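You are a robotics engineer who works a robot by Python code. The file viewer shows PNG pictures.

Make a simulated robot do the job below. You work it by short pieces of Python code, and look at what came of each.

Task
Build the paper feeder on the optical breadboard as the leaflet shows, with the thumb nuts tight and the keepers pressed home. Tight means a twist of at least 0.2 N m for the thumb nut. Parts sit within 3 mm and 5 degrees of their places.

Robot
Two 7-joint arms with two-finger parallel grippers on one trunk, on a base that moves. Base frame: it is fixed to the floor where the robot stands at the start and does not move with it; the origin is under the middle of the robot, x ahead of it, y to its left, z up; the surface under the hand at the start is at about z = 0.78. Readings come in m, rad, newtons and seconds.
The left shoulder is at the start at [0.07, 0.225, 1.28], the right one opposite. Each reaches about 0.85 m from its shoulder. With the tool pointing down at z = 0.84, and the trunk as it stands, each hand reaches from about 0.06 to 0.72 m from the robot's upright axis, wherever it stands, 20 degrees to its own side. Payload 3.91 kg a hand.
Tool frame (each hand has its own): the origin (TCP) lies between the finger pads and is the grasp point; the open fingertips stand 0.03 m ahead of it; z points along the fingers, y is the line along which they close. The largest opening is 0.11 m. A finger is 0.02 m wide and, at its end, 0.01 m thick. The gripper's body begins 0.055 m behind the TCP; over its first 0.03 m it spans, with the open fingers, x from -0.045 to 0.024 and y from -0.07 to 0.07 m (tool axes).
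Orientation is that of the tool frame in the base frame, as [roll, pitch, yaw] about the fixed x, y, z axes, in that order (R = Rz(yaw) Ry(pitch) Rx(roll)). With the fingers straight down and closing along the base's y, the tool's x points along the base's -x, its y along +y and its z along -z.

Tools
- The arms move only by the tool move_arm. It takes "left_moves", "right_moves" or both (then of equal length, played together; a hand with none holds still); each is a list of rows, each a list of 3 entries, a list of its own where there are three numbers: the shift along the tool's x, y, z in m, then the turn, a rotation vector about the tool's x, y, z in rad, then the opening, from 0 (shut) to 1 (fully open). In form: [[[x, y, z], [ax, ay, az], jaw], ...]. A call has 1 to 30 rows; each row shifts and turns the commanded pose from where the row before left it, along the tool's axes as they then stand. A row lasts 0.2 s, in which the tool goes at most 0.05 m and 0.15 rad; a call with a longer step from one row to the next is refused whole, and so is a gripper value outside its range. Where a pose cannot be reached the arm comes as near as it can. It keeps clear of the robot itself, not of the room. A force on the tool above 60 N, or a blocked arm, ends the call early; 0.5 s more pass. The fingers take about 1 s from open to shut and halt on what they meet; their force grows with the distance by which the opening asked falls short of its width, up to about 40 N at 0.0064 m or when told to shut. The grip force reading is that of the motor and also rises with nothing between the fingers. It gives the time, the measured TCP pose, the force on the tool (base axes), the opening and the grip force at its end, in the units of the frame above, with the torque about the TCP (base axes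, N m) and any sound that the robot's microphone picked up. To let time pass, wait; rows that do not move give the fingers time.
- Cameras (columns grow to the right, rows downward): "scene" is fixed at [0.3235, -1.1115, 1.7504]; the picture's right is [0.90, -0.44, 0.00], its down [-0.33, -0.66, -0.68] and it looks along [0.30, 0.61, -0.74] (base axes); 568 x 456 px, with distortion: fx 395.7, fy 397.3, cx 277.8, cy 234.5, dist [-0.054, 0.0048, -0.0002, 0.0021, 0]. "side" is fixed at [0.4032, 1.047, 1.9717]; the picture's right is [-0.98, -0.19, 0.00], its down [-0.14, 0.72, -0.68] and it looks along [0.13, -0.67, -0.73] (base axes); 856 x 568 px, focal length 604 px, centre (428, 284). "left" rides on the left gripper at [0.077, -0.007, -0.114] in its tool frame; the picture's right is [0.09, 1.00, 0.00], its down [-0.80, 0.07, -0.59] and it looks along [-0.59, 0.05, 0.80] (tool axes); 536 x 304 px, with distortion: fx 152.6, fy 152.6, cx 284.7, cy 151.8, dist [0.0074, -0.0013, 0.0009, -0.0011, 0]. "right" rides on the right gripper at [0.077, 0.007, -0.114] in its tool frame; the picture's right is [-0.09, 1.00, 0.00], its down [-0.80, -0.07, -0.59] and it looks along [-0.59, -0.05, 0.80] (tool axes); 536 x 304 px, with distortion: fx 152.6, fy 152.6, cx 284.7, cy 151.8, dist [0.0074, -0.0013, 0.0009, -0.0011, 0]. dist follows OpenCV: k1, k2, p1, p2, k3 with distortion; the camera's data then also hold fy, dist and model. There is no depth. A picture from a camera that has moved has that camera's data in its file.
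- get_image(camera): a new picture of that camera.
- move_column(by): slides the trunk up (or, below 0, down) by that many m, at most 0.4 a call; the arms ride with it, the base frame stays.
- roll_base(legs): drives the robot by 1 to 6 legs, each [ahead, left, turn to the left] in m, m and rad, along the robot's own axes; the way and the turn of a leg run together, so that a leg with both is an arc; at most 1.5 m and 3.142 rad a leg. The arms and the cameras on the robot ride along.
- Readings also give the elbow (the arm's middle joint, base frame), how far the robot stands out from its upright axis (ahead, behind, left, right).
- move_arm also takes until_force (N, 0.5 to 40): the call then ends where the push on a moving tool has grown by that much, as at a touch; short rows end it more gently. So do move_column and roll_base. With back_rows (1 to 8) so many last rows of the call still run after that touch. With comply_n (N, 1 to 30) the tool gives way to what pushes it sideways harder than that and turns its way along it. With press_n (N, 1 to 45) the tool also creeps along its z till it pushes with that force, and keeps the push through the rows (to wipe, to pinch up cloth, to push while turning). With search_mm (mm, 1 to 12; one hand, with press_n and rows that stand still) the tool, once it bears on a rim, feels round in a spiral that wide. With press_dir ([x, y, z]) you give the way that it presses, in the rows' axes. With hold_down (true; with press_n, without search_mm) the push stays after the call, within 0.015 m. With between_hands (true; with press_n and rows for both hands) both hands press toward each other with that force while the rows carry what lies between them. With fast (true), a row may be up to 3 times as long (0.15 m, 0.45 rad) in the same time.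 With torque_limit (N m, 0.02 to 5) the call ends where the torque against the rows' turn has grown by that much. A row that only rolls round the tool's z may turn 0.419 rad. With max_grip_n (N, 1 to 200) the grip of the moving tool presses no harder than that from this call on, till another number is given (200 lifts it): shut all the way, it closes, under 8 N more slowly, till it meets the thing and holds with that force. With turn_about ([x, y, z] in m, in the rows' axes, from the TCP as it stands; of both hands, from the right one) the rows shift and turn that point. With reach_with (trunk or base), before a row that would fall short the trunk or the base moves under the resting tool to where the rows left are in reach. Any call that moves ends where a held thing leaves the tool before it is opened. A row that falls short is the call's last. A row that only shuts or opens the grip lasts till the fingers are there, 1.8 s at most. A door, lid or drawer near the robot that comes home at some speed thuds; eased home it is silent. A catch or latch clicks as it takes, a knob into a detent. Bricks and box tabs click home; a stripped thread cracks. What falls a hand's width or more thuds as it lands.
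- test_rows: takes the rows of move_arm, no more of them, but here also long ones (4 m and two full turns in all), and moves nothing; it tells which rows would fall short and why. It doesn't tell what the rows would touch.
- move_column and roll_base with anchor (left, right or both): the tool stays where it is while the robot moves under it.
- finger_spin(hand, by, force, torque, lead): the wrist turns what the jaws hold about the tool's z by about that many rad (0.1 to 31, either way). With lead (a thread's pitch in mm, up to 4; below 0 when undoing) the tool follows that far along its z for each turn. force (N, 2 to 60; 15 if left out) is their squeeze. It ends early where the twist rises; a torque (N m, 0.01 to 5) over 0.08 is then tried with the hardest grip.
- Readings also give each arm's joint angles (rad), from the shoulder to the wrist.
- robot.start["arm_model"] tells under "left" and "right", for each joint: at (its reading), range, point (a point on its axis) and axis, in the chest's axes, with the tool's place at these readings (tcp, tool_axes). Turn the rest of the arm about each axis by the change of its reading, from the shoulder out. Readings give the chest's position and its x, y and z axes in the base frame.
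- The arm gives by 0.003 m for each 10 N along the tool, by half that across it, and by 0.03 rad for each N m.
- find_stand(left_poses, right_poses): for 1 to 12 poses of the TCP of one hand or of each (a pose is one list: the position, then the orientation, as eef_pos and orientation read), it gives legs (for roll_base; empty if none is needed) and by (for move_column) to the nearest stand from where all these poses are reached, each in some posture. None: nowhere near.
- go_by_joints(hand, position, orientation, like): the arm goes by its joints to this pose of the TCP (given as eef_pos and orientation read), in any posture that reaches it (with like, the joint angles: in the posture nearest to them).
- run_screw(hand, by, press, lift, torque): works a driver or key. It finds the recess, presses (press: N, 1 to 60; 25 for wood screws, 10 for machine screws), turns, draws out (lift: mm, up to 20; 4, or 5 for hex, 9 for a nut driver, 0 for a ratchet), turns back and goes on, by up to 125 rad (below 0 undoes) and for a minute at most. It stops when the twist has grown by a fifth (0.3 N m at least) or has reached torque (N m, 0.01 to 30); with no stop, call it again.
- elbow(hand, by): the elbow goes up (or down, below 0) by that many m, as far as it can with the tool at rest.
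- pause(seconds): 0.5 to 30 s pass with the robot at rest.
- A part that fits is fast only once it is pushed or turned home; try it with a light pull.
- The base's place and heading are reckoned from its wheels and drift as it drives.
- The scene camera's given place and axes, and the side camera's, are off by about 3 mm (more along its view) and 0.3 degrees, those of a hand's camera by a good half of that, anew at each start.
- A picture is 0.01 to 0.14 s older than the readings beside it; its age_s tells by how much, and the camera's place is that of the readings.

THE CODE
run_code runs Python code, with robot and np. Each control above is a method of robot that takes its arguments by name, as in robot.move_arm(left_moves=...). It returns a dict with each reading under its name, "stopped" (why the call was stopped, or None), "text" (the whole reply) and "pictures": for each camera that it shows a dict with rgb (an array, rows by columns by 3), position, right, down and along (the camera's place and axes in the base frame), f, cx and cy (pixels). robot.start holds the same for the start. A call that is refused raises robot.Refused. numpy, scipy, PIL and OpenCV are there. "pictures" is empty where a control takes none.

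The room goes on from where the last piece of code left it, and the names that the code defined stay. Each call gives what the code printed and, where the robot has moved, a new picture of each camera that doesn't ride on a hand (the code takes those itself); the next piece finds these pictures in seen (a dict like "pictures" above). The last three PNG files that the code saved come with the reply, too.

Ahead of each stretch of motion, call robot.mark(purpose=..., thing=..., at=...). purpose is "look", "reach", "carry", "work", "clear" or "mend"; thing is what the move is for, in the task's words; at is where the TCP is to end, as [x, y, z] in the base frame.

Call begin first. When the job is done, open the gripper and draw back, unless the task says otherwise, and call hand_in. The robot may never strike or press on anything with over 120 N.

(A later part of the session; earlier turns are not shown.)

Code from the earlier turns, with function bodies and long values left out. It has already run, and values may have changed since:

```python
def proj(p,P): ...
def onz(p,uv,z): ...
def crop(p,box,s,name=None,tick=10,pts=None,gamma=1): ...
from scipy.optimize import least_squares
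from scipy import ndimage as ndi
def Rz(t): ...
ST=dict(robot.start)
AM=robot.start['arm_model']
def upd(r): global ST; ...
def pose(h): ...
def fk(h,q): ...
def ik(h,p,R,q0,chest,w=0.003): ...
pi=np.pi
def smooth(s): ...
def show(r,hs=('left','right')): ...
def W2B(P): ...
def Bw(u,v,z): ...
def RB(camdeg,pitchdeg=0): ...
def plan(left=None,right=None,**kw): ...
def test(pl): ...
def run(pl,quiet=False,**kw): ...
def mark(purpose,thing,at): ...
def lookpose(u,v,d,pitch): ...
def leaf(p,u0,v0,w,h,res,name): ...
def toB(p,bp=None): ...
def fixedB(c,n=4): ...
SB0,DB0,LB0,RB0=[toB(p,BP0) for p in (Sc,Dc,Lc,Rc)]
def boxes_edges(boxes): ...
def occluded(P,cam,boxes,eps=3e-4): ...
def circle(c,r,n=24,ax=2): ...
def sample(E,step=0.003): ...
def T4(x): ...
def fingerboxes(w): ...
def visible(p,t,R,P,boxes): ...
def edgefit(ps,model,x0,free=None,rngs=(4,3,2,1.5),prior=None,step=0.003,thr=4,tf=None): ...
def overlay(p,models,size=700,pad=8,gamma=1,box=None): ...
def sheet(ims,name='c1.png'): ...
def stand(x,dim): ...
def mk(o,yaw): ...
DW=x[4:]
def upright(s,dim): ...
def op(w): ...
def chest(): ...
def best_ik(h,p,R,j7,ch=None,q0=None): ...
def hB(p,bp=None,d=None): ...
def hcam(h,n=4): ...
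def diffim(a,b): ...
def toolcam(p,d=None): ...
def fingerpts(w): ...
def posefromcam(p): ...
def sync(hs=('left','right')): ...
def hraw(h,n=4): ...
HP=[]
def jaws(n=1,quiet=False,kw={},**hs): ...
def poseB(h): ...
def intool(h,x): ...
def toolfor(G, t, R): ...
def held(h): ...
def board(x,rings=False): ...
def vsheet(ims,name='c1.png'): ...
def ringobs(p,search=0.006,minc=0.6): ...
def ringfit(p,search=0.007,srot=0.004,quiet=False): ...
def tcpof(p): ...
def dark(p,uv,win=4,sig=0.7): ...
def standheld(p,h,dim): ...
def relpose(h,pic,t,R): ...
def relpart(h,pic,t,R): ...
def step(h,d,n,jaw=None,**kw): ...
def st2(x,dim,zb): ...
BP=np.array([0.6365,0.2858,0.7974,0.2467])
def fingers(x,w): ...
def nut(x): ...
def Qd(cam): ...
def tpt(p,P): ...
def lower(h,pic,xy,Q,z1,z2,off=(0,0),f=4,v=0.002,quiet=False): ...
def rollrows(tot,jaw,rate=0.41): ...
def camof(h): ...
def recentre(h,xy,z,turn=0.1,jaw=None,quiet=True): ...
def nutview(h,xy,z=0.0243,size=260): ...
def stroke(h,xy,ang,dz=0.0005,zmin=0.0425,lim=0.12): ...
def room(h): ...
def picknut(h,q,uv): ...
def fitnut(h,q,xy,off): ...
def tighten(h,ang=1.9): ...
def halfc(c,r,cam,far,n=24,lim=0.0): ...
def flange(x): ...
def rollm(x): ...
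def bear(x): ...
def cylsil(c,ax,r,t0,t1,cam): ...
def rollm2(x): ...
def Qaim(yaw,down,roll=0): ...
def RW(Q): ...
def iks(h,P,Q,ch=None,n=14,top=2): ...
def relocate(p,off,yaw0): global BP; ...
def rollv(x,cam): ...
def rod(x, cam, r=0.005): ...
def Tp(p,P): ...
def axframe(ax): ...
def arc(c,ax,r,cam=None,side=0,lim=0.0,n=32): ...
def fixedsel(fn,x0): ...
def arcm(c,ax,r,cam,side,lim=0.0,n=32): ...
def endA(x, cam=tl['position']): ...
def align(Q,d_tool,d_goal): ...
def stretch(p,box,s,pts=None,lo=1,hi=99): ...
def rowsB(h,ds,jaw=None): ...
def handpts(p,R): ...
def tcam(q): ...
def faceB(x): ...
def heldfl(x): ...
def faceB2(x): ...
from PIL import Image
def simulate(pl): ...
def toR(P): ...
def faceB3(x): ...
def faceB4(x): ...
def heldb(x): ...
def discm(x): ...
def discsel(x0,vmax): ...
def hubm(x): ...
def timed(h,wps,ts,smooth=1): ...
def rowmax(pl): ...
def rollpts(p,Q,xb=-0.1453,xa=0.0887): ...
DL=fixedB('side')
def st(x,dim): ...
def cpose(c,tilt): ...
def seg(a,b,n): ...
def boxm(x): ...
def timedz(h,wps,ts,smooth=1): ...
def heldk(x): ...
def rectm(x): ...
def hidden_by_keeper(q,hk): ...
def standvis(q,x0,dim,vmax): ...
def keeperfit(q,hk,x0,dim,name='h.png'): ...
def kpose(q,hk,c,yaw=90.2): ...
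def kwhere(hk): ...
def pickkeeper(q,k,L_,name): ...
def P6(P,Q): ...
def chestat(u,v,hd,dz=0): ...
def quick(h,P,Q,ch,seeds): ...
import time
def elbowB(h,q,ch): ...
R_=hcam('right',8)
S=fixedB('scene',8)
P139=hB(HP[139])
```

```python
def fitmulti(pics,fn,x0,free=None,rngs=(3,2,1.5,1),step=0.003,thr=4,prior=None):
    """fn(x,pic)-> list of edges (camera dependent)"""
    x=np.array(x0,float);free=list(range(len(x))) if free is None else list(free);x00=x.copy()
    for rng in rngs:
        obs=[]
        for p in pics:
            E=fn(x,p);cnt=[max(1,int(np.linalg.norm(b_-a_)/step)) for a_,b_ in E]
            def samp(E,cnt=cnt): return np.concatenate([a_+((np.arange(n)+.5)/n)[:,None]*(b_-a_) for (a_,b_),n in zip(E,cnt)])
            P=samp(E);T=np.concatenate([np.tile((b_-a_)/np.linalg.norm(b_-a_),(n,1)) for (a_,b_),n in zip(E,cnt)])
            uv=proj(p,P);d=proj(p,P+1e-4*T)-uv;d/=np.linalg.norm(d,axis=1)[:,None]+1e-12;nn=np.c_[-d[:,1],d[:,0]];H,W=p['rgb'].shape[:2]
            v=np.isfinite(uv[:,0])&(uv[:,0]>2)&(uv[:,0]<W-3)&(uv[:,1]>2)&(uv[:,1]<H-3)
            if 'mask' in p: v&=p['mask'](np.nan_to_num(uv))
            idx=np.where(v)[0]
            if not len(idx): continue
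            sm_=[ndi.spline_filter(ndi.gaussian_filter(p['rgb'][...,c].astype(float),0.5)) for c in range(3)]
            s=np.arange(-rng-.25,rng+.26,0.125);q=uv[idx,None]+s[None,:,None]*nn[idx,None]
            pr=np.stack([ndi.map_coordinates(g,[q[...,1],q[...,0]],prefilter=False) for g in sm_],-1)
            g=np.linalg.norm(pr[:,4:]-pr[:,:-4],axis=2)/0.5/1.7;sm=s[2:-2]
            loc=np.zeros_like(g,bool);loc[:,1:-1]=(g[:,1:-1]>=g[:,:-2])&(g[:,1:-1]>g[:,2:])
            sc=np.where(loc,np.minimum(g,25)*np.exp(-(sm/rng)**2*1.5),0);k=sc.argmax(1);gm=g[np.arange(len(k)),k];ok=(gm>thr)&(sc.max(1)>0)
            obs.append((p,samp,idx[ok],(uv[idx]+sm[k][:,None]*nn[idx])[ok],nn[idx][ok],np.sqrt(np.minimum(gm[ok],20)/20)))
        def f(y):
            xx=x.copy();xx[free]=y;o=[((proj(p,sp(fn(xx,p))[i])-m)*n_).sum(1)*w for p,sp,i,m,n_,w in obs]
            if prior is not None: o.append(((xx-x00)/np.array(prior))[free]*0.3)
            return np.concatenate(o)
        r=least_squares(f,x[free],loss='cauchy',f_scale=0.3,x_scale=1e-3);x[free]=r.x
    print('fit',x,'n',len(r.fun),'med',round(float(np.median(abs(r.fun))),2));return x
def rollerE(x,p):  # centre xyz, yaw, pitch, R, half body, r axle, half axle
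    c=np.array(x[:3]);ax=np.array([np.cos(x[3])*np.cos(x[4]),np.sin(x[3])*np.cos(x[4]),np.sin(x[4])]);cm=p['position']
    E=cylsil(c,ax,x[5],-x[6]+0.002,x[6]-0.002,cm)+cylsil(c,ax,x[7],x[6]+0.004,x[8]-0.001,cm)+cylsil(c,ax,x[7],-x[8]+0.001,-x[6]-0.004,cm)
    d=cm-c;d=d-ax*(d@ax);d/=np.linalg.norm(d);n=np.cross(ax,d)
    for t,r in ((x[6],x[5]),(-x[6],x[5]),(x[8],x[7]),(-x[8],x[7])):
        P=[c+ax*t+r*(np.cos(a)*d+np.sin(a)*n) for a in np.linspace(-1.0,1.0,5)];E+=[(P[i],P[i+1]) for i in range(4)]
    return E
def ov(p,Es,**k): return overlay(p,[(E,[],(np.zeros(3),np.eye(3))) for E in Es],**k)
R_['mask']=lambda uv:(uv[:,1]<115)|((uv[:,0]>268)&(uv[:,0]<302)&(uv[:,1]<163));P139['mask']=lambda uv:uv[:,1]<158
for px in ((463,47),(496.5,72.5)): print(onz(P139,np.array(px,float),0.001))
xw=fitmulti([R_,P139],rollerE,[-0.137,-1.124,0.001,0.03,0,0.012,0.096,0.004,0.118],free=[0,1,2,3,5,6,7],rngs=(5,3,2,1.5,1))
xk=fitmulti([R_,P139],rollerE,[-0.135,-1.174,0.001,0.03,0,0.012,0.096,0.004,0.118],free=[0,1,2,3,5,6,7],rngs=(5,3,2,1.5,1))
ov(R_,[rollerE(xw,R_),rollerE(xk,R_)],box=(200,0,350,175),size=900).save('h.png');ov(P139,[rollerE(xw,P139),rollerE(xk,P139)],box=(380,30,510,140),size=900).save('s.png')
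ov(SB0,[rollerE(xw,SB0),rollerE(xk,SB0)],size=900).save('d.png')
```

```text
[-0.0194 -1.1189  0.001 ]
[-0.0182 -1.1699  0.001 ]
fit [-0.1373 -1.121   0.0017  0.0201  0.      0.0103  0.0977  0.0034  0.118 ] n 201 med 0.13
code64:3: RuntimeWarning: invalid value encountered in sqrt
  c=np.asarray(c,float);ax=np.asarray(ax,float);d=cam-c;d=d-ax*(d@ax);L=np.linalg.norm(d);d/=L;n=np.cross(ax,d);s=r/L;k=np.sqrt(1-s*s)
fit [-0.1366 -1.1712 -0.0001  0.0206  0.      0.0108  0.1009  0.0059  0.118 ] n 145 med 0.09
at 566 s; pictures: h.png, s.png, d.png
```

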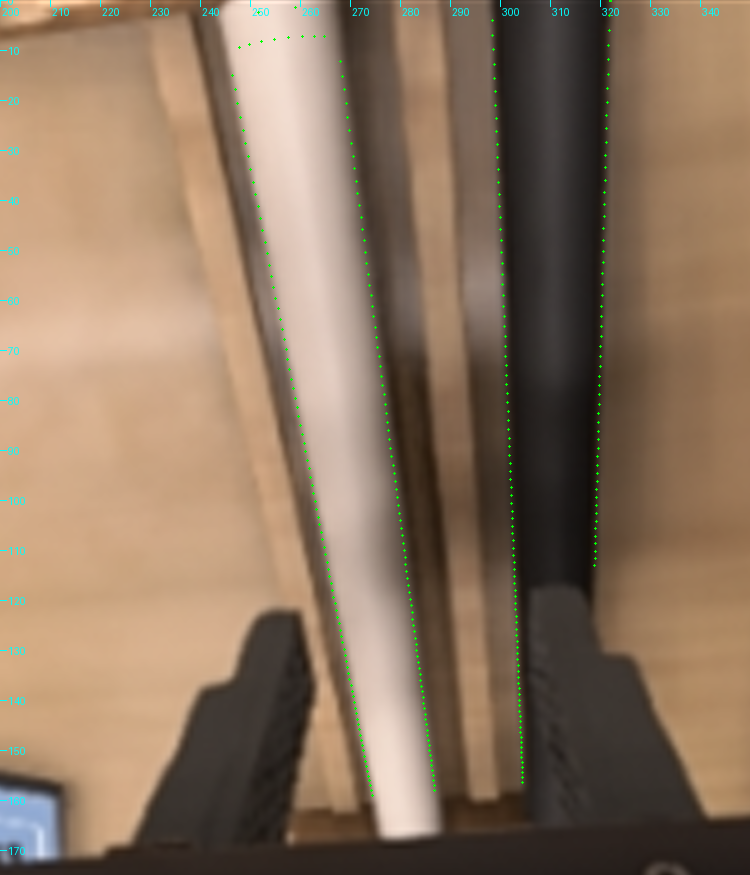

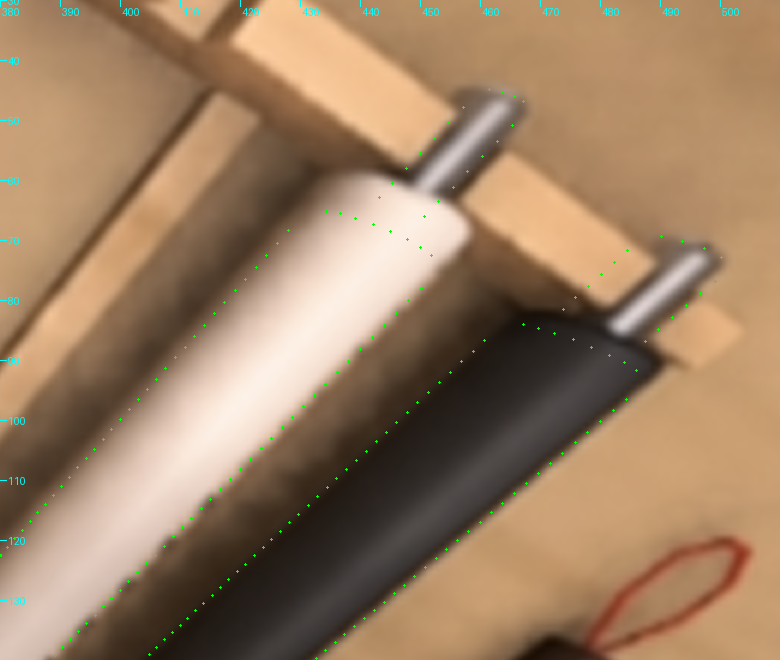

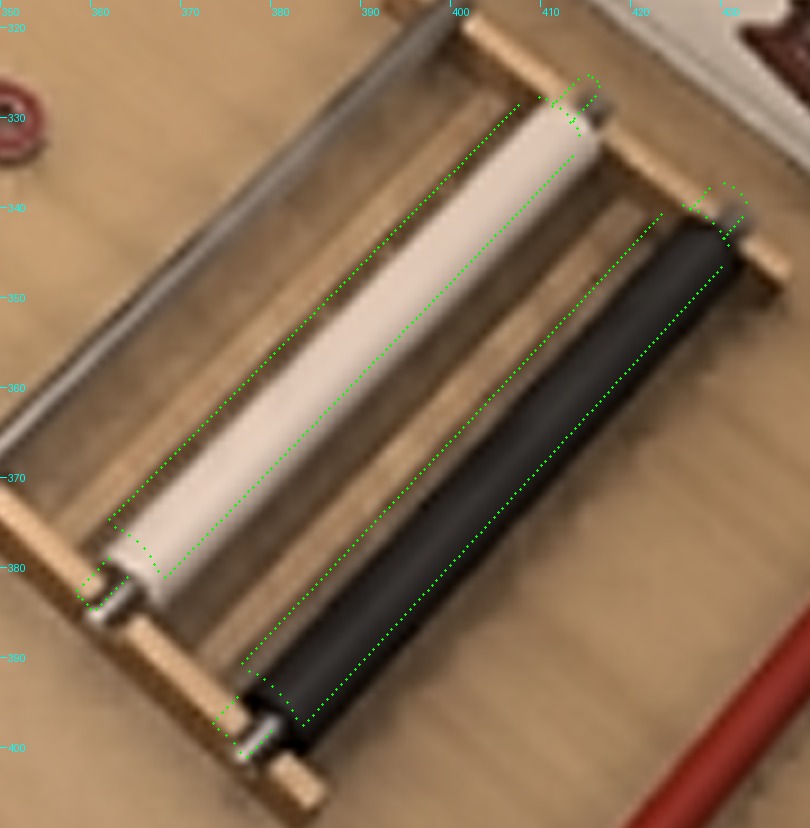

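```python
pL,QL=poseB('left');mark('clear','orange keeper',Bw(*(pL+[0,0,0.035])));r=jaws(left=op(0.066),quiet=True);print(ST['left_grip_width'])
Qw=Qd(np.degrees(xw[3]));gw=np.array([xw[0]+0.035,xw[1]+0.035*xw[3],0.022])
a0=relpose('right',R_,gw+[0,0,0.04],Qw);a1=relpose('right',R_,gw+[0,0,0.016],Qw)
pl=plan(left=[(Bw(*(pL+[0,0,0.032])),None,None),(Bw(-0.103,-0.186,0.135),RW(Qd(65)),op(0.056))],right=[(a0[0],a0[1],op(0.04)),(a1[0],a1[1],op(0.038))],vmax=0.036,blend=0.02);r=test(pl)
S_=simulate(pl)
for (p1,Q1),(p2,Q2) in zip(S_['left'],S_['right']): print(p1,p2)
if 'every row' in r['text']:
    mark('reach','white roller',a1[0]-[0,0,0.016]);r=run(pl)
    R2=hcam('right',8);R2['mask']=lambda uv:(uv[:,1]<115)|((uv[:,0]>270)&(uv[:,0]<298)&(uv[:,1]<163))
    xw2=fitmulti([R2],rollerE,np.r_[xw[:5],0.011,0.1025,0.004,0.118],free=[0,1,2,3,6],rngs=(4,3,2,1.5,1))
    t2,Q2=tcpof(R2);print(t2,Q2.T@(xw2[:3]-t2))
    ov(R2,[rollerE(xw2,R2)],box=(220,0,340,175),size=900).save('h.png')
    D=fixedB('side',8);crop(D,(345,305,391,345),16,'d.png',gamma=0.8)
```

```text
0.0658
7 rows
every row is in reach
[ 0.0464 -0.1117  0.114 ] [-0.1403 -1.1366  0.0844]
[ 0.0472 -0.1114  0.1308] [-0.1357 -1.1346  0.0816]
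[ 0.0321 -0.1189  0.1454] [-0.1265 -1.1308  0.076 ]
[ 0.0021 -0.1338  0.1431] [-0.1173 -1.1269  0.0705]
[-0.0279 -0.1488  0.1408] [-0.109  -1.1234  0.0643]
[-0.058  -0.1637  0.1385] [-0.1048 -1.1217  0.0555]
[-0.088  -0.1786  0.1362] [-0.1044 -1.1215  0.0444]
[-0.103 -0.186  0.135] [-0.1044 -1.1215  0.0387]
left p [0.5816 0.0785 0.9338] B [-0.1049 -0.1861  0.1364] cam 65.0 zax [ 0.0035  0.0044 -1.    ] F [-0.3, -0.7, 0.1] M [0.02, 0.01, 0.01] w 0.0557 g 0.1 q [ 1.54  1.11 -1.87  2.22 -1.31 -0.21  0.64]
right p [ 0.8113 -0.8268  0.8388] B [-0.1045 -1.1201  0.0414] cam 1.0 zax [-0.0005 -0.0018 -1.    ] F [0.7, -0.1, -0.3] M [0.03, -0.01, -0.01] w 0.0384 g 0.1 q [ 1.06  1.3  -1.68  0.75 -1.03  0.33 -2.03]
t 569.9 stopped: None | left joints allow a turn about the tool's z of: [3.665, -2.269] right joints allow a turn about the tool's z of: [5.585, -1.047]
fit [-0.1366 -1.1203 -0.      0.0236  0.      0.011   0.1038  0.004   0.118 ] n 78 med 0.14
[-0.1023 -1.1185  0.041 ] [-0.0344  0.0011  0.041 ]
at 570 s; pictures: scene, side, h.png, d.png
```

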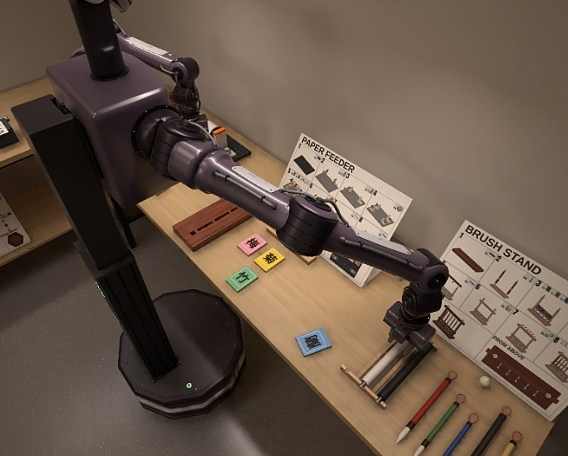

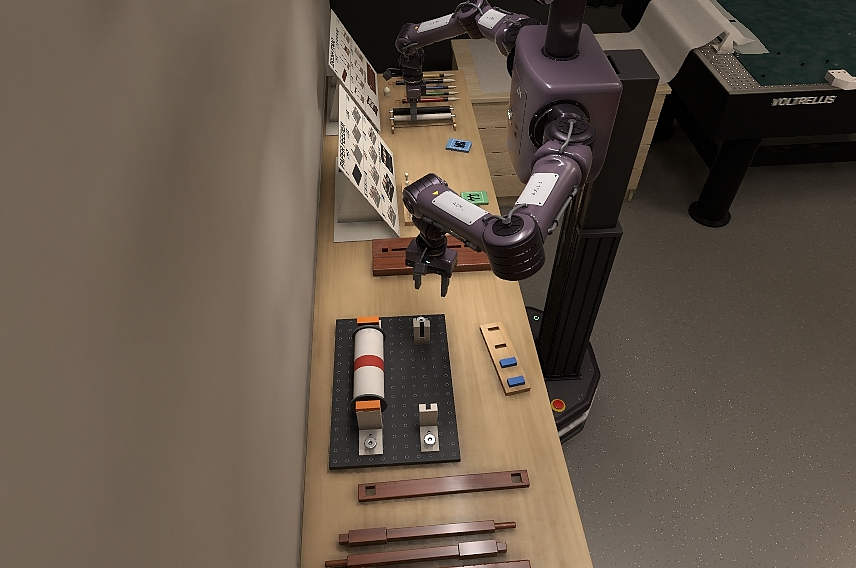

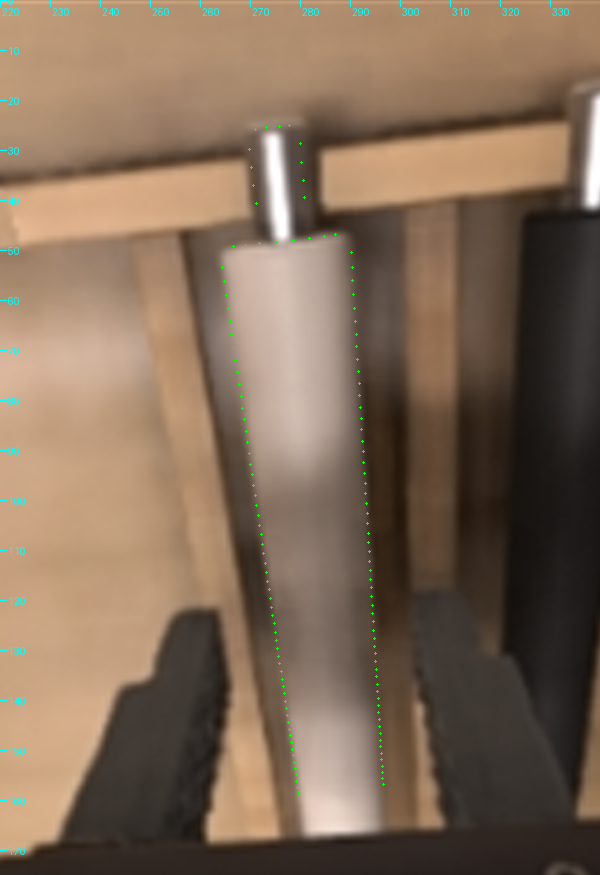

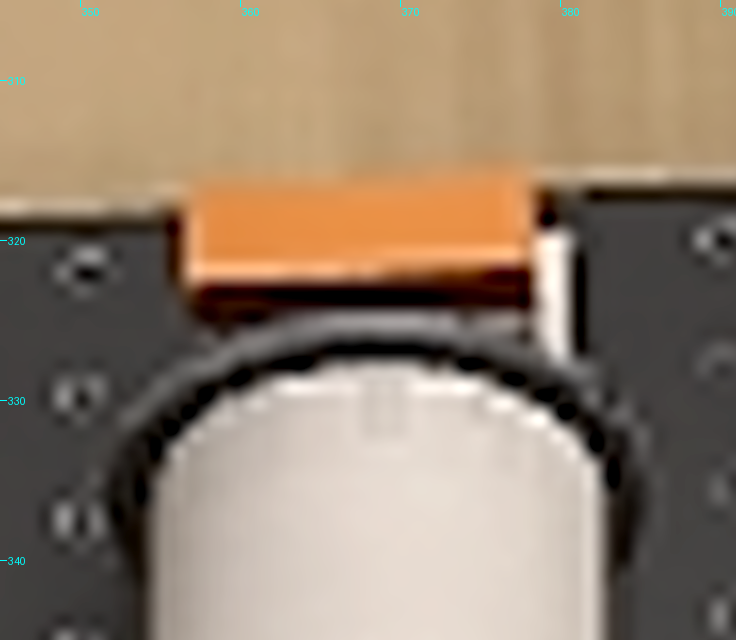

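```python
print(D['position'])
overlay(D,[stand(np.array([0.05,-0.1625,0,-pi/2]),DW),boxm([0.05,-0.114,0,0.05,0.018,0.094,0.084])],box=(348,308,390,352),size=900,gamma=0.8).save('d.png')
overlay(DL,[stand(np.array([0.05,-0.1625,0,-pi/2]),DW)],box=(348,308,390,352),size=900,gamma=0.8).save('s.png')
L=hcam('left',8);Lr=ringfit(L);c=proj(Lr,np.array([0.05,-0.114,0.085]));print(c)
if np.isfinite(c[0]): overlay(Lr,[boxm([0.05,-0.114,0,0.05,0.018,0.094,0.084])],pad=25,size=900,gamma=0.8).save('h.png')
```

```text
[-0.0316  0.7904  1.1764]
left rings 20 res 0.08 tcp shift mm [ 2.3 -2.1 -0.6] rot [ 0.0008  0.0008 -0.0037]
[449.7722 -35.9459]
at 570 s; pictures: d.png, s.png, h.png
```

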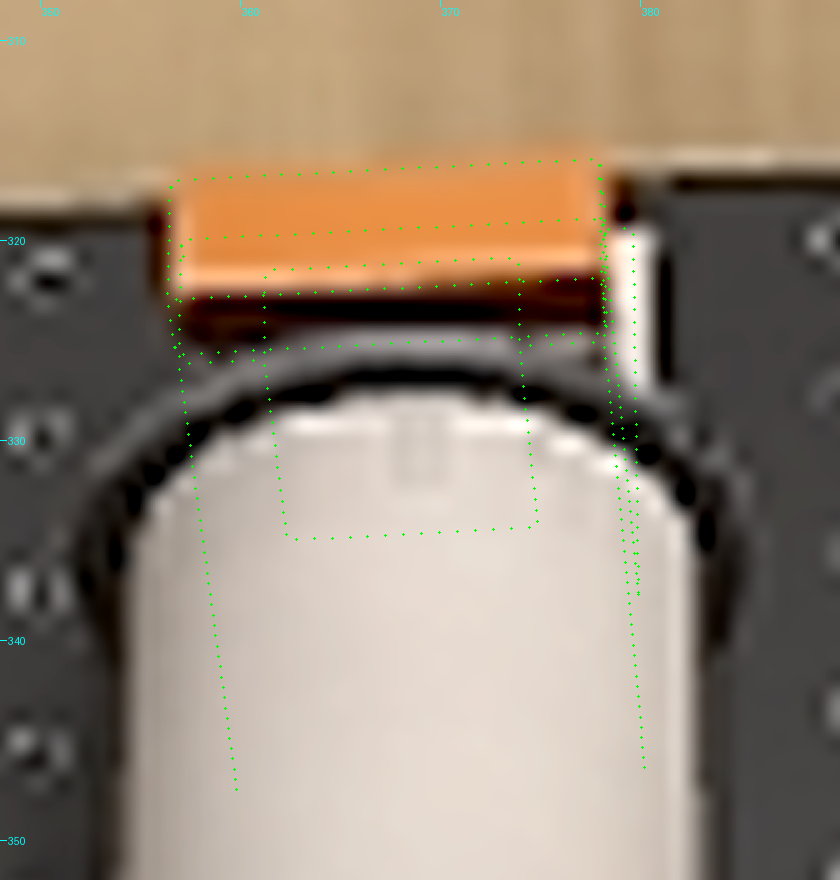

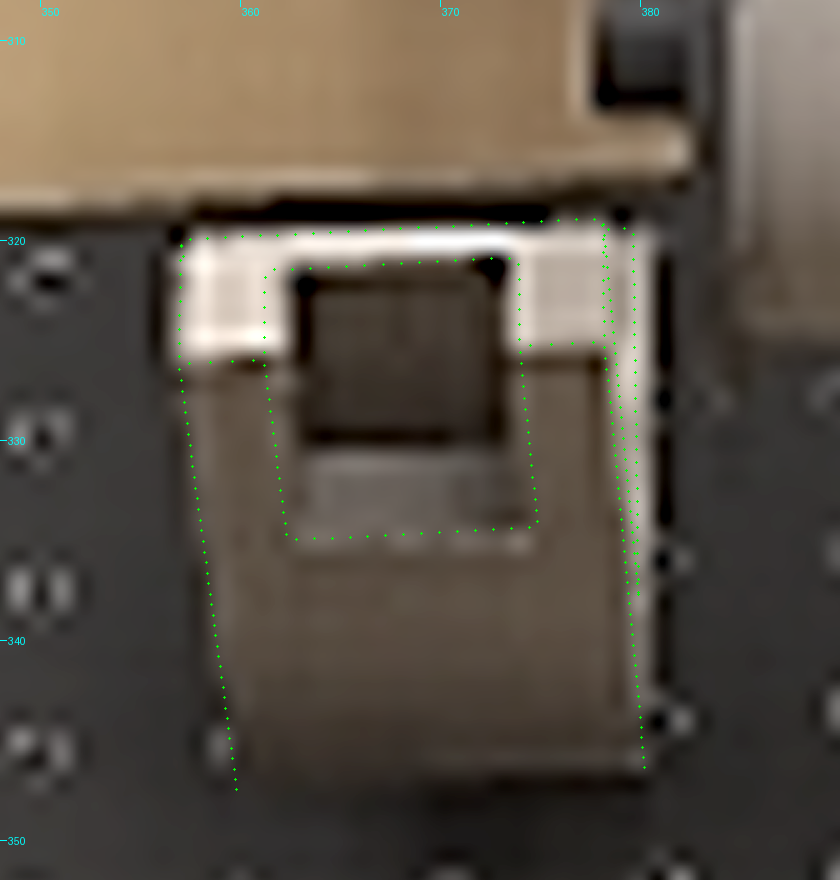

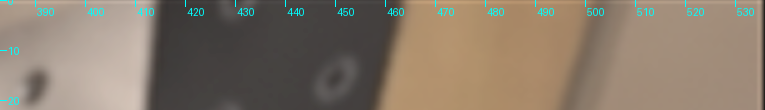

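```python
Qw=Qd(np.degrees(0.022));a=relpose('right',R2,[xw2[0]+0.035,xw2[1]+0.035*0.022,0.0215],Qw)
r=run(plan(right=[(a[0],a[1],op(0.036))],vmax=0.01),quiet=True);r=jaws(right=0.0)
R3=hcam('right',8);tr=tcam(R3)
def heldr(x,p):  # tool frame: tip x, y at x=0, z at x=0, slope y, slope z, R, axle r, axle length
    ax=np.array([1,x[3],x[4]]);ax/=np.linalg.norm(ax);c=np.array([0,x[1],x[2]]);cm=p['position'];b=x[0]-x[7]
    E=cylsil(c,ax,x[5],0.014,b-0.001,cm)+cylsil(c,ax,x[5],-0.045,-0.016,cm)+cylsil(c,ax,x[6],b+0.002,x[0]-0.0012,cm)
    d=cm-c;d=d-ax*(d@ax);d/=np.linalg.norm(d);n=np.cross(ax,d)
    for t,r_,lim in ((b,x[5],1.1),(x[0],x[6],0.7)):
        P=[c+ax*t+r_*(np.cos(a)*d+np.sin(a)*n) for a in np.linspace(-lim,lim,5)];E+=[(P[i],P[i+1]) for i in range(4)]
    return E
hw=fitmulti([tr],heldr,[0.083,0,0.021,0,0,0.011,0.004,0.0145],free=[0,1,2,3,6,7],step=0.0015)
ov(tr,[heldr(hw,tr)],box=(240,0,325,170),size=1000).save('h.png')
pR,QR=poseB('right')
pl=plan(right=[(Bw(*(pR+[0,0,0.05])),None,None),(Bw(-0.125,-1.0,0.13),RW(Qd(10)),None),(Bw(-0.10,-0.66,0.136),RW(Qd(42)),None),(Bw(-0.05,-0.50,0.136),RW(Qd(55)),None)],vmax=0.042,blend=0.04);r=test(pl)
for p2,Q2 in simulate(pl)['right']:
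    H=np.r_[handpts(p2,Q2),p2+np.array([[0.083,0,0.032],[-0.153,0,0.032]])@Q2.T];m_=H[:,1]<-0.5
    print(p2,'minz',round(H[:,2].min(),3),'leaf',round((-0.035+(H[:,2]+0.0125)*0.583-H[:,0])[m_].min(),3),end=' | ')
```

```text
right p [ 0.8129 -0.8271  0.8178] B [-0.1031 -1.1208  0.0204] cam 1.1 zax [-0.0045  0.0014 -1.    ] F [-0.3, -0.4, 0.2] M [-0.03, 0.1, -0.04] w 0.0209 g 40.0 q [ 1.01  1.23 -1.7   0.66 -0.99  0.38 -2.03]
t 572.0 stopped: None | right joints allow a turn about the tool's z of: [5.76, -1.396]
fit [ 0.083  -0.0001  0.021  -0.0048  0.      0.011   0.0051  0.0141] n 131 med 0.13
18 rows
every row is in reach
[-0.1026 -1.1198  0.0202] minz -0.012 leaf -0.015 | [-0.1026 -1.1198  0.0406] minz 0.008 leaf -0.003 | [-0.1048 -1.1082  0.0741] minz 0.042 leaf 0.019 | [-0.1112 -1.0738  0.0932] minz 0.061 leaf 0.036 | [-0.1179 -1.0378  0.1112] minz 0.079 leaf 0.054 | [-0.1225 -1.0007  0.1253] minz 0.093 leaf 0.067 | [-0.1221 -0.9612  0.1307] minz 0.099 leaf 0.071 | [-0.1192 -0.9205  0.1314] minz 0.099 leaf 0.07 | [-0.1162 -0.8798  0.1321] minz 0.1 leaf 0.069 | [-0.1132 -0.839   0.1328] minz 0.101 leaf 0.069 | [-0.1102 -0.7983  0.1336] minz 0.102 leaf 0.069 | [-0.1072 -0.7576  0.1343] minz 0.102 leaf 0.069 | [-0.1042 -0.7168  0.135 ] minz 0.103 leaf 0.07 | [-0.1004 -0.6763  0.1357] minz 0.104 leaf 0.07 | [-0.0923 -0.6365  0.136 ] minz 0.104 leaf 0.065 | [-0.0805 -0.5975  0.136 ] minz 0.104 leaf 0.057 | [-0.0683 -0.5585  0.136 ] minz 0.104 leaf 0.049 | [-0.0561 -0.5195  0.136 ] minz 0.104 leaf 0.034 | [-0.05  -0.5    0.136] minz 0.104 leaf 0.027 |
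at 572 s; pictures: scene, side, h.png
```

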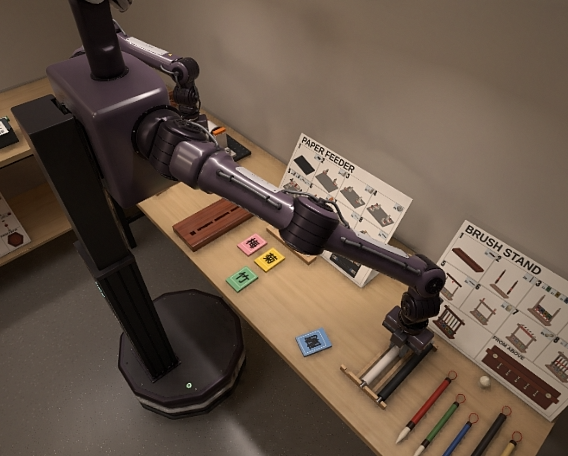

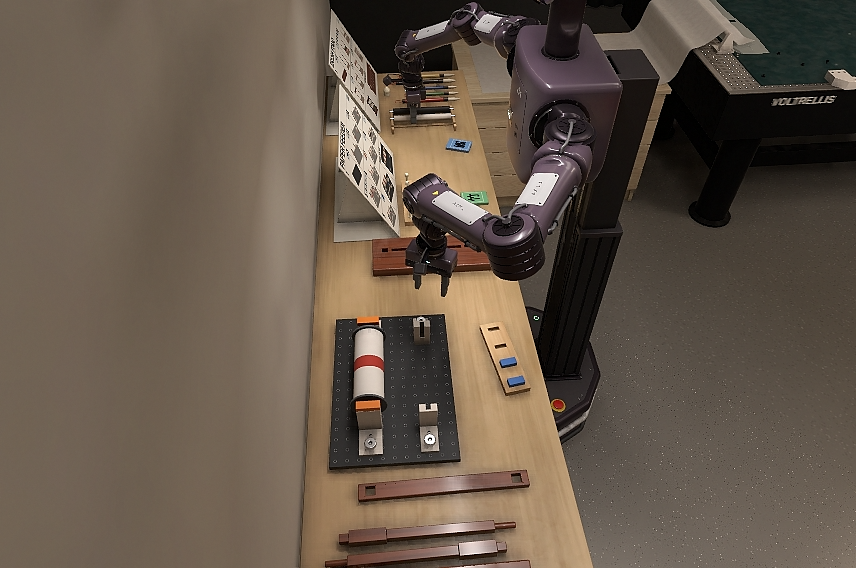

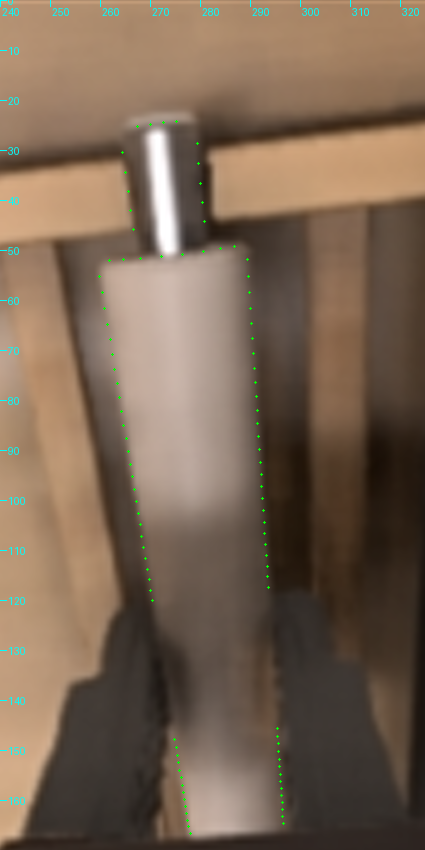

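```python
def carryplan():
    pR,QR=poseB('right')
    return plan(right=[(Bw(*(pR+[0,0,0.05])),None,None),(Bw(-0.13,-1.0,0.13),RW(Qd(10)),None),(Bw(-0.11,-0.66,0.136),RW(Qd(42)),None),(Bw(-0.062,-0.49,0.136),RW(Qd(55)),None)],vmax=0.042,blend=0.035)
pl=carryplan();r=test(pl)
if 'every row' in r['text']:
    mark('carry','white roller',Bw(-0.075,0.035,0.054));r=run(pl)
    R3=hcam('right',8);tr=tcam(R3);hw=fitmulti([tr],heldr,hw,free=[0,1,2,3,4,6,7],step=0.0015)
    ov(tr,[heldr(hw,tr)],box=(240,0,325,170),size=1000).save('h.png')
```

```text
18 rows
every row is in reach
right p [ 0.6948 -0.2057  0.9318] B [-0.0649 -0.4894  0.1344] cam 54.9 zax [ 0.0054  0.0012 -1.    ] F [0.4, 0.0, -2.4] M [0.04, -0.04, -0.01] w 0.021 g 40.4 q [ 1.6   0.44 -1.94  1.94 -1.22 -0.11 -1.05]
t 576.7 stopped: None | right joints allow a turn about the tool's z of: [4.014, -2.094]
fit [ 0.0825  0.0003  0.0208 -0.0067  0.0161  0.011   0.0049  0.0138] n 133 med 0.14
at 577 s; pictures: scene, side, h.png
```

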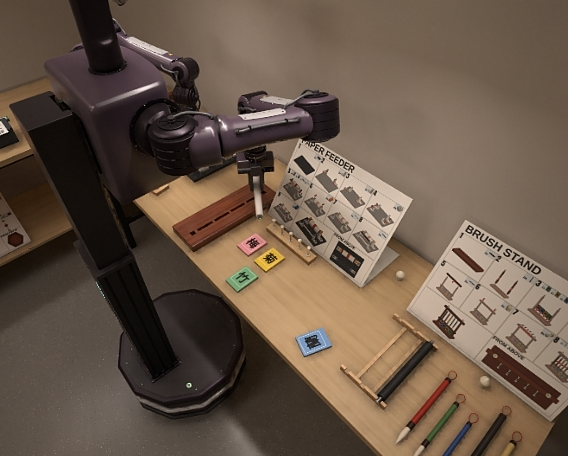

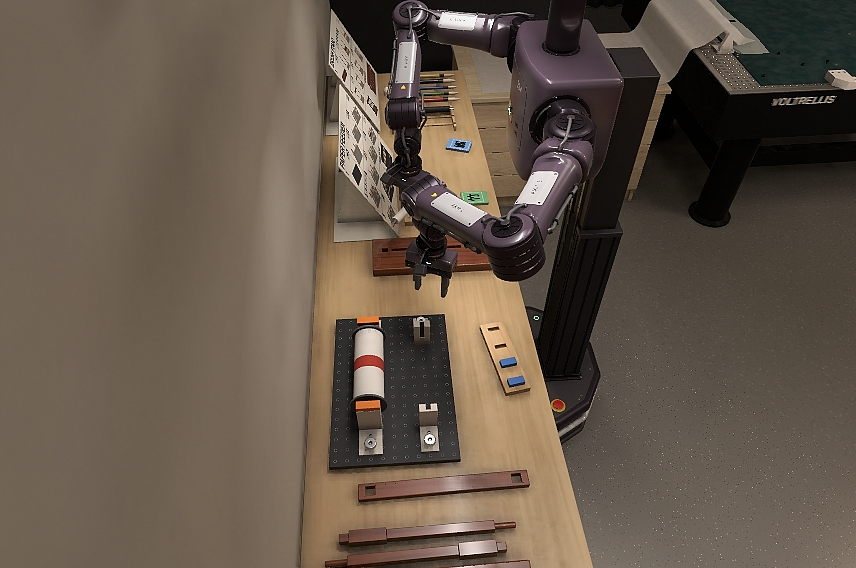

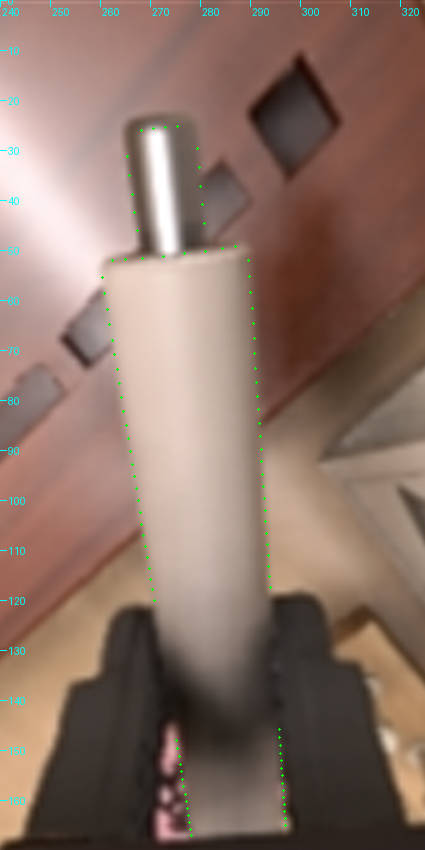

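```python
print([k for k in ST if 'elbow' in k],ST['stands out'],ST['robot x, y, heading'],ST['chest position'])
bx,by,bh=ST['robot x, y, heading']
def after(P,dl,th):
    o=np.array([bx,by,0]);return W2B(o+Rz(bh)@np.array([0,dl,0])+Rz(th)@(np.array(P)-o))
for h in ('left','right'):
    e=ST[h+'_elbow'] if h+'_elbow' in ST else None
    o=fk(h,np.array(ST[h+'_joint angles']));cp,cR=chest();pts=cp+o[2]@cR.T
    for dl,th in ((0,0),(0.122,35),(0.20,25),(0.24,20)): print(h,dl,th,'elbow',after(pts[3],dl,np.radians(th)),'wrist',after(pts[5],dl,np.radians(th)),'tcp',after(pose(h)[0],dl,np.radians(th)))
```

```text
['left_elbow', 'right_elbow'] [0.457, 0.265, 0.556, 0.405] [0.3085, -0.2337, 0.256] [0.3113, -0.2332, 1.2947]
left 0 0 elbow [-0.2313  0.0635  0.4769] wrist [-0.1099 -0.1843  0.3272] tcp [-0.1035 -0.1842  0.1351]
left 0.122 35 elbow [-0.5495  0.2211  0.4769] wrist [-0.3079  0.0877  0.3272] tcp [-0.3026  0.0914  0.1351]
left 0.2 25 elbow [-0.4581  0.3089  0.4769] wrist [-0.2434  0.1356  0.3272] tcp [-0.2375  0.1384  0.1351]
left 0.24 20 elbow [-0.4121  0.3478  0.4769] wrist [-0.2133  0.1564  0.3272] tcp [-0.2073  0.1587  0.1351]
right 0 0 elbow [-0.0977 -0.7565  0.4993] wrist [-0.0709 -0.4899  0.3259] tcp [-0.0641 -0.4888  0.135 ]
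right 0.122 35 elbow [ 0.0303 -0.374   0.4993] wrist [-0.1007 -0.1403  0.3259] tcp [-0.0957 -0.1355  0.135 ]
right 0.2 25 elbow [ 0.0096 -0.3778  0.4993] wrist [-0.0789 -0.1249  0.3259] tcp [-0.0731 -0.121   0.135 ]
right 0.24 20 elbow [-0.0061 -0.3771  0.4993] wrist [-0.0722 -0.1174  0.3259] tcp [-0.0661 -0.1141  0.135 ]
at 577 s; pictures: none, as the robot has not moved
```

```python
BP_S1=BP.copy()
mark('carry','white roller',Bw(-0.075,0.035,0.054))
r=upd(robot.roll_base(legs=[[0.037,0.118,0.611]]));show(r);print(ST['robot x, y, heading'],W2B([*ST['robot x, y, heading'][:2],0]))
pL_=hraw('left',8);pR_=hraw('right',8)
ql=ringfit(hB(pL_),search=0.011,srot=0.012);qr=ringfit(hB(pR_),search=0.011,srot=0.012)
im=np.vstack([np.asarray(pL_['rgb']),np.asarray(pR_['rgb'])]).astype(np.uint8)
Image.fromarray(im).resize((1072,1216),Image.LANCZOS).save('h.png')
```

```text
left p [0.3256 0.299  0.9329] B [-0.2989  0.0905  0.1355] cam 99.1 zax [ 0.0034  0.0037 -1.    ] F [-0.3, 0.1, -0.5] M [-0.03, -0.01, 0.0] w 0.0557 g 0.1 q [ 1.47  1.11 -1.83  2.2  -1.3  -0.25  0.62]
right p [0.5804 0.1258 0.9324] B [-0.0944 -0.14    0.135 ] cam 89.3 zax [ 0.0052  0.0023 -1.    ] F [0.3, -0.5, -1.8] M [0.06, 0.02, 0.02] w 0.021 g 40.3 q [ 1.6   0.44 -1.94  1.94 -1.22 -0.11 -1.05]
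t 579.2 stopped: None | 
[0.2774, -0.1189, 0.851] [-0.4482 -0.3028 -0.7974]
left rings 38 res 0.13 tcp shift mm [-1.6 -0.2  0.1] rot [-0.0034 -0.0018  0.0138]
right rings 23 res 0.06 tcp shift mm [1.9 3.7 2. ] rot [-0.0035  0.0043  0.0149]
at 579 s; pictures: scene, side, h.png
```

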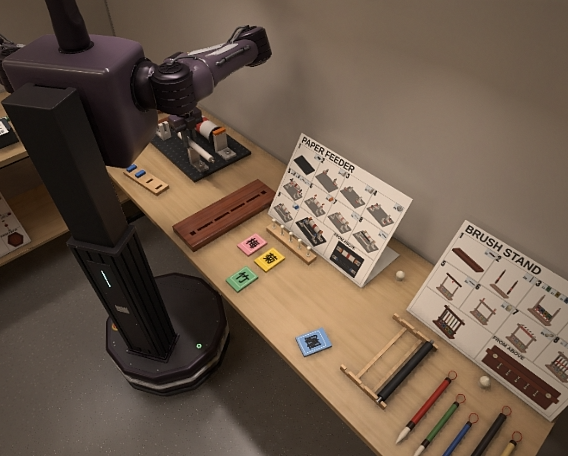

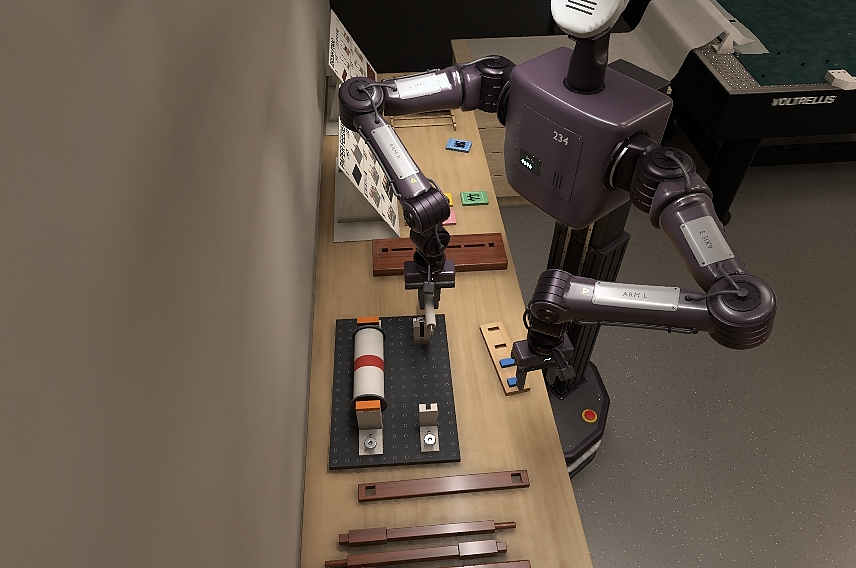

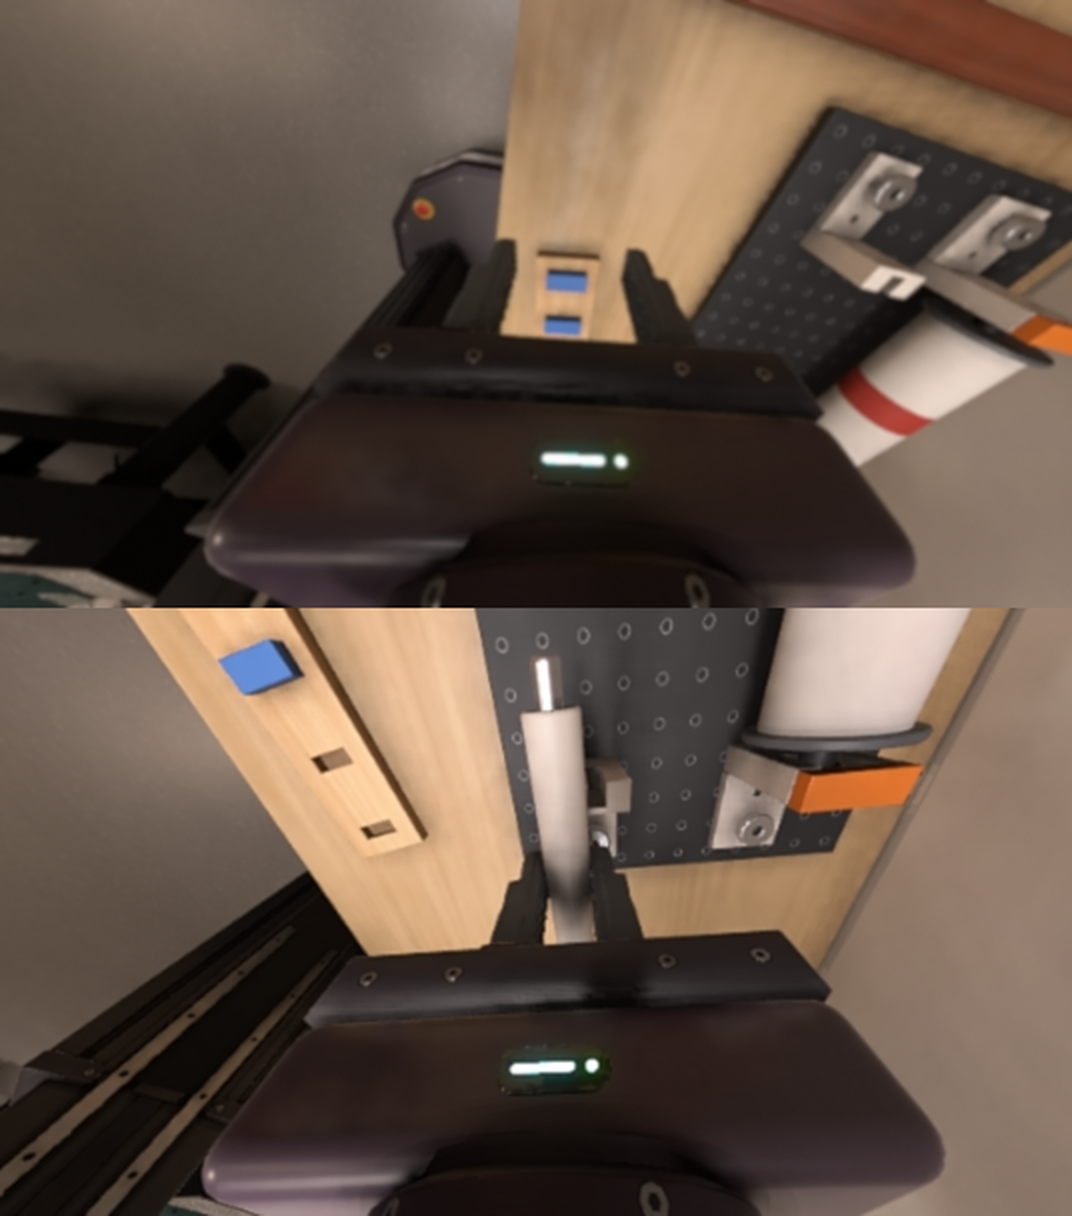

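```python
relocate(pL_,np.array([0.003,-0.001,0]),-0.003)
qr=ringfit(hB(pR_,BP),search=0.007,srot=0.008);ql=ringfit(hB(pL_,BP))
stretch(qr,(365,60,470,115),10).save('h.png')
stretch(ql,(470,135,536,190),12).save('s.png')
D=fixedB('side',8);S=fixedB('scene',8);t,Q=tcpof(qr);print(t,Q)
ends=tpt(qr,[[0.0837,0,0.021],[-0.1523,0,0.021]]);print(ends)
crop(S,(170,115,235,175),14,'d.png',pts=proj(S,ends),gamma=0.8)
```

```text
left rings 38 res 0.13 tcp shift mm [-1.6 -0.1  0.2] rot [-0.0035 -0.0018  0.0137]
BP [0.6419 0.2797 0.7974 0.2314]
right rings 23 res 0.07 tcp shift mm [ 2.4 -0.7  1.9] rot [-0.0026  0.0032 -0.0018]
left rings 38 res 0.13 tcp shift mm [ 3.  -1.2  0.2] rot [-0.0029 -0.0015 -0.0026]
[-0.0932 -0.1362  0.1357] [[-0.0024  1.      0.003 ]
 [ 1.      0.0024  0.0002]
 [ 0.0002  0.003  -1.    ]]
[[-0.0934 -0.0525  0.1147]
 [-0.0928 -0.2885  0.1146]]
at 579 s; pictures: h.png, s.png, d.png
```

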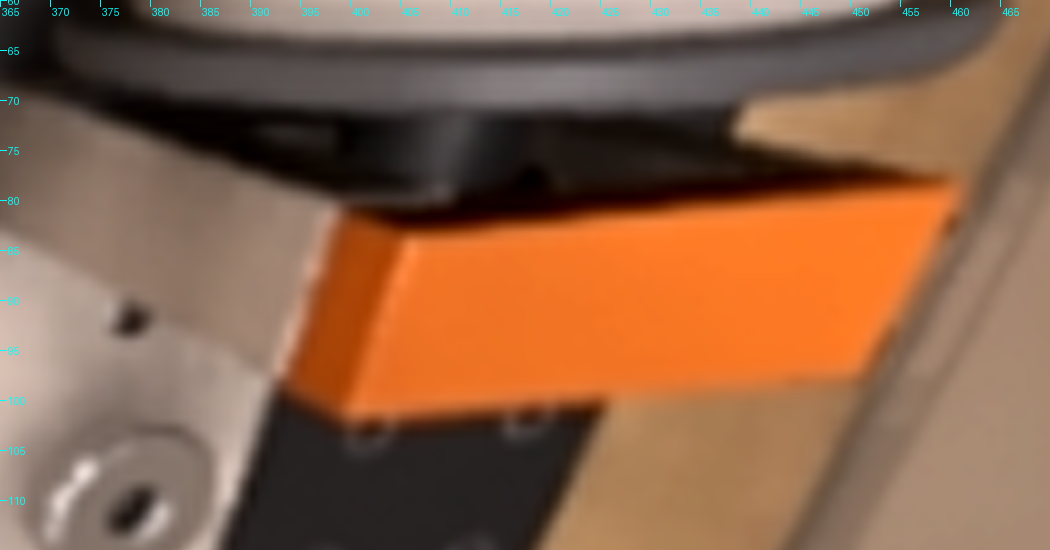

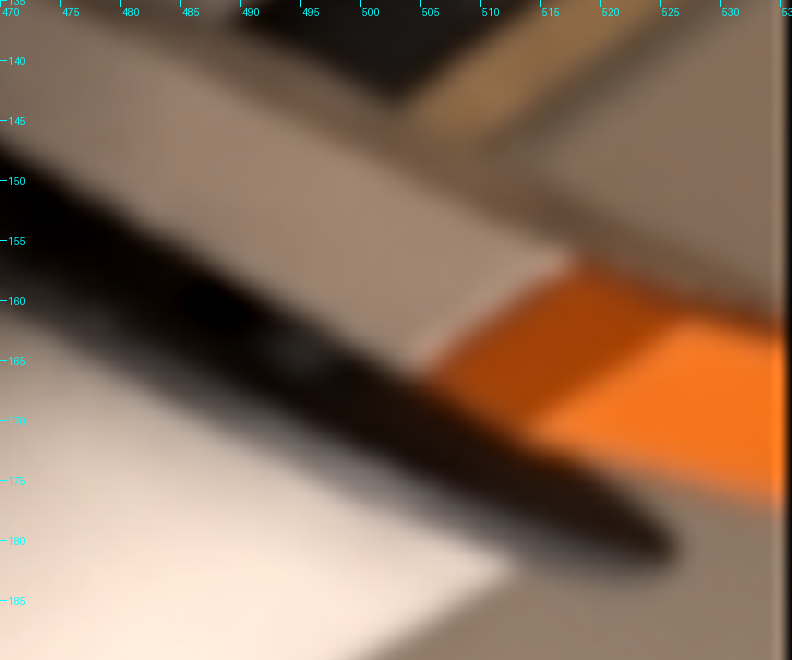

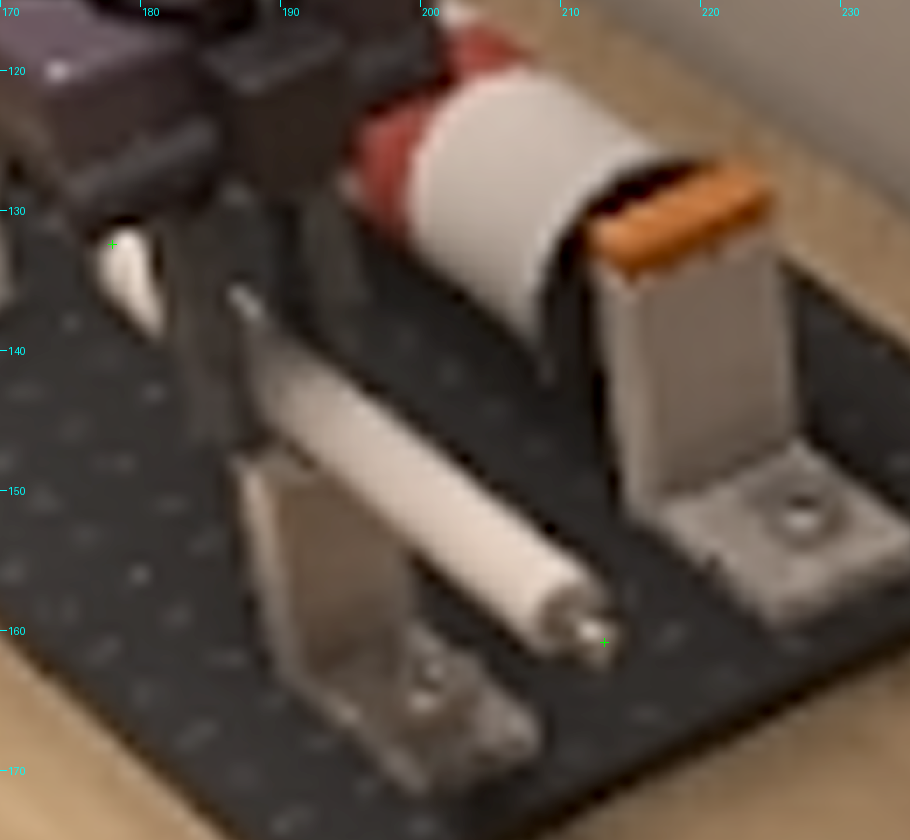

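```python
def rpose(q,c,hr,yaw=90.0,pitch=0.0):
    """roller centre to c, its axis to the board yaw"""
    Q=Qaim(yaw+np.degrees(hr[3]),90+pitch);cx=hr[0]-hr[7]-0.103
    return relpose('right',q,np.array(c)-Q@np.array([cx,hr[1]+hr[3]*cx,hr[2]]),Q)
hwm=np.array([0.0826,0.0002,0.021,-0.0057,0,0.011,0.005,0.0139])
W1=rpose(qr,[-0.076,-0.012,0.109],hwm);W2=rpose(qr,[-0.075,0,0.088],hwm)
pl=plan(right=[W1,W2],vmax=0.033,blend=0.015);r=test(pl)
for p2,Q2 in simulate(pl)['right']: print(p2,end=' | ')
if 'every row' in r['text']:
    r=run(pl);R3=hcam('right',8);qr=ringfit(R3);tr=tcam(R3)
    Image.fromarray(R3['rgb'].astype(np.uint8)).resize((1072,608),Image.LANCZOS).save('s.png')
    stretch(qr,(235,0,315,70),12).save('h.png')
    D=fixedB('side',8);crop(D,(395,300,460,440),7,'d.png',gamma=0.8)
```

```text
7 rows
every row is in reach
[-0.0957 -0.1355  0.1337] | [-0.094  -0.1203  0.1332] | [-0.0908 -0.0898  0.1323] | [-0.0876 -0.0594  0.1313] | [-0.0844 -0.029   0.1303] | [-0.0812  0.0015  0.1293] | [-0.0785  0.0274  0.1207] | [-0.0778  0.0351  0.1076] | right p [0.5601 0.2939 0.9061] B [-0.0763  0.0326  0.1087] cam 89.7 zax [ 0.0035  0.0008 -1.    ] F [0.5, 0.0, -1.7] M [0.07, 0.01, 0.01] w 0.021 g 40.3 q [ 1.54 -0.08 -1.94  1.14 -1.22  0.11 -1.27]
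t 581.2 stopped: None | right joints allow a turn about the tool's z of: [4.363, -2.094]
right rings 24 res 0.08 tcp shift mm [ 2.2 -0.9 -0.4] rot [-0.0026 -0.0024 -0.0014]
at 581 s; pictures: scene, side, s.png, h.png, d.png
```

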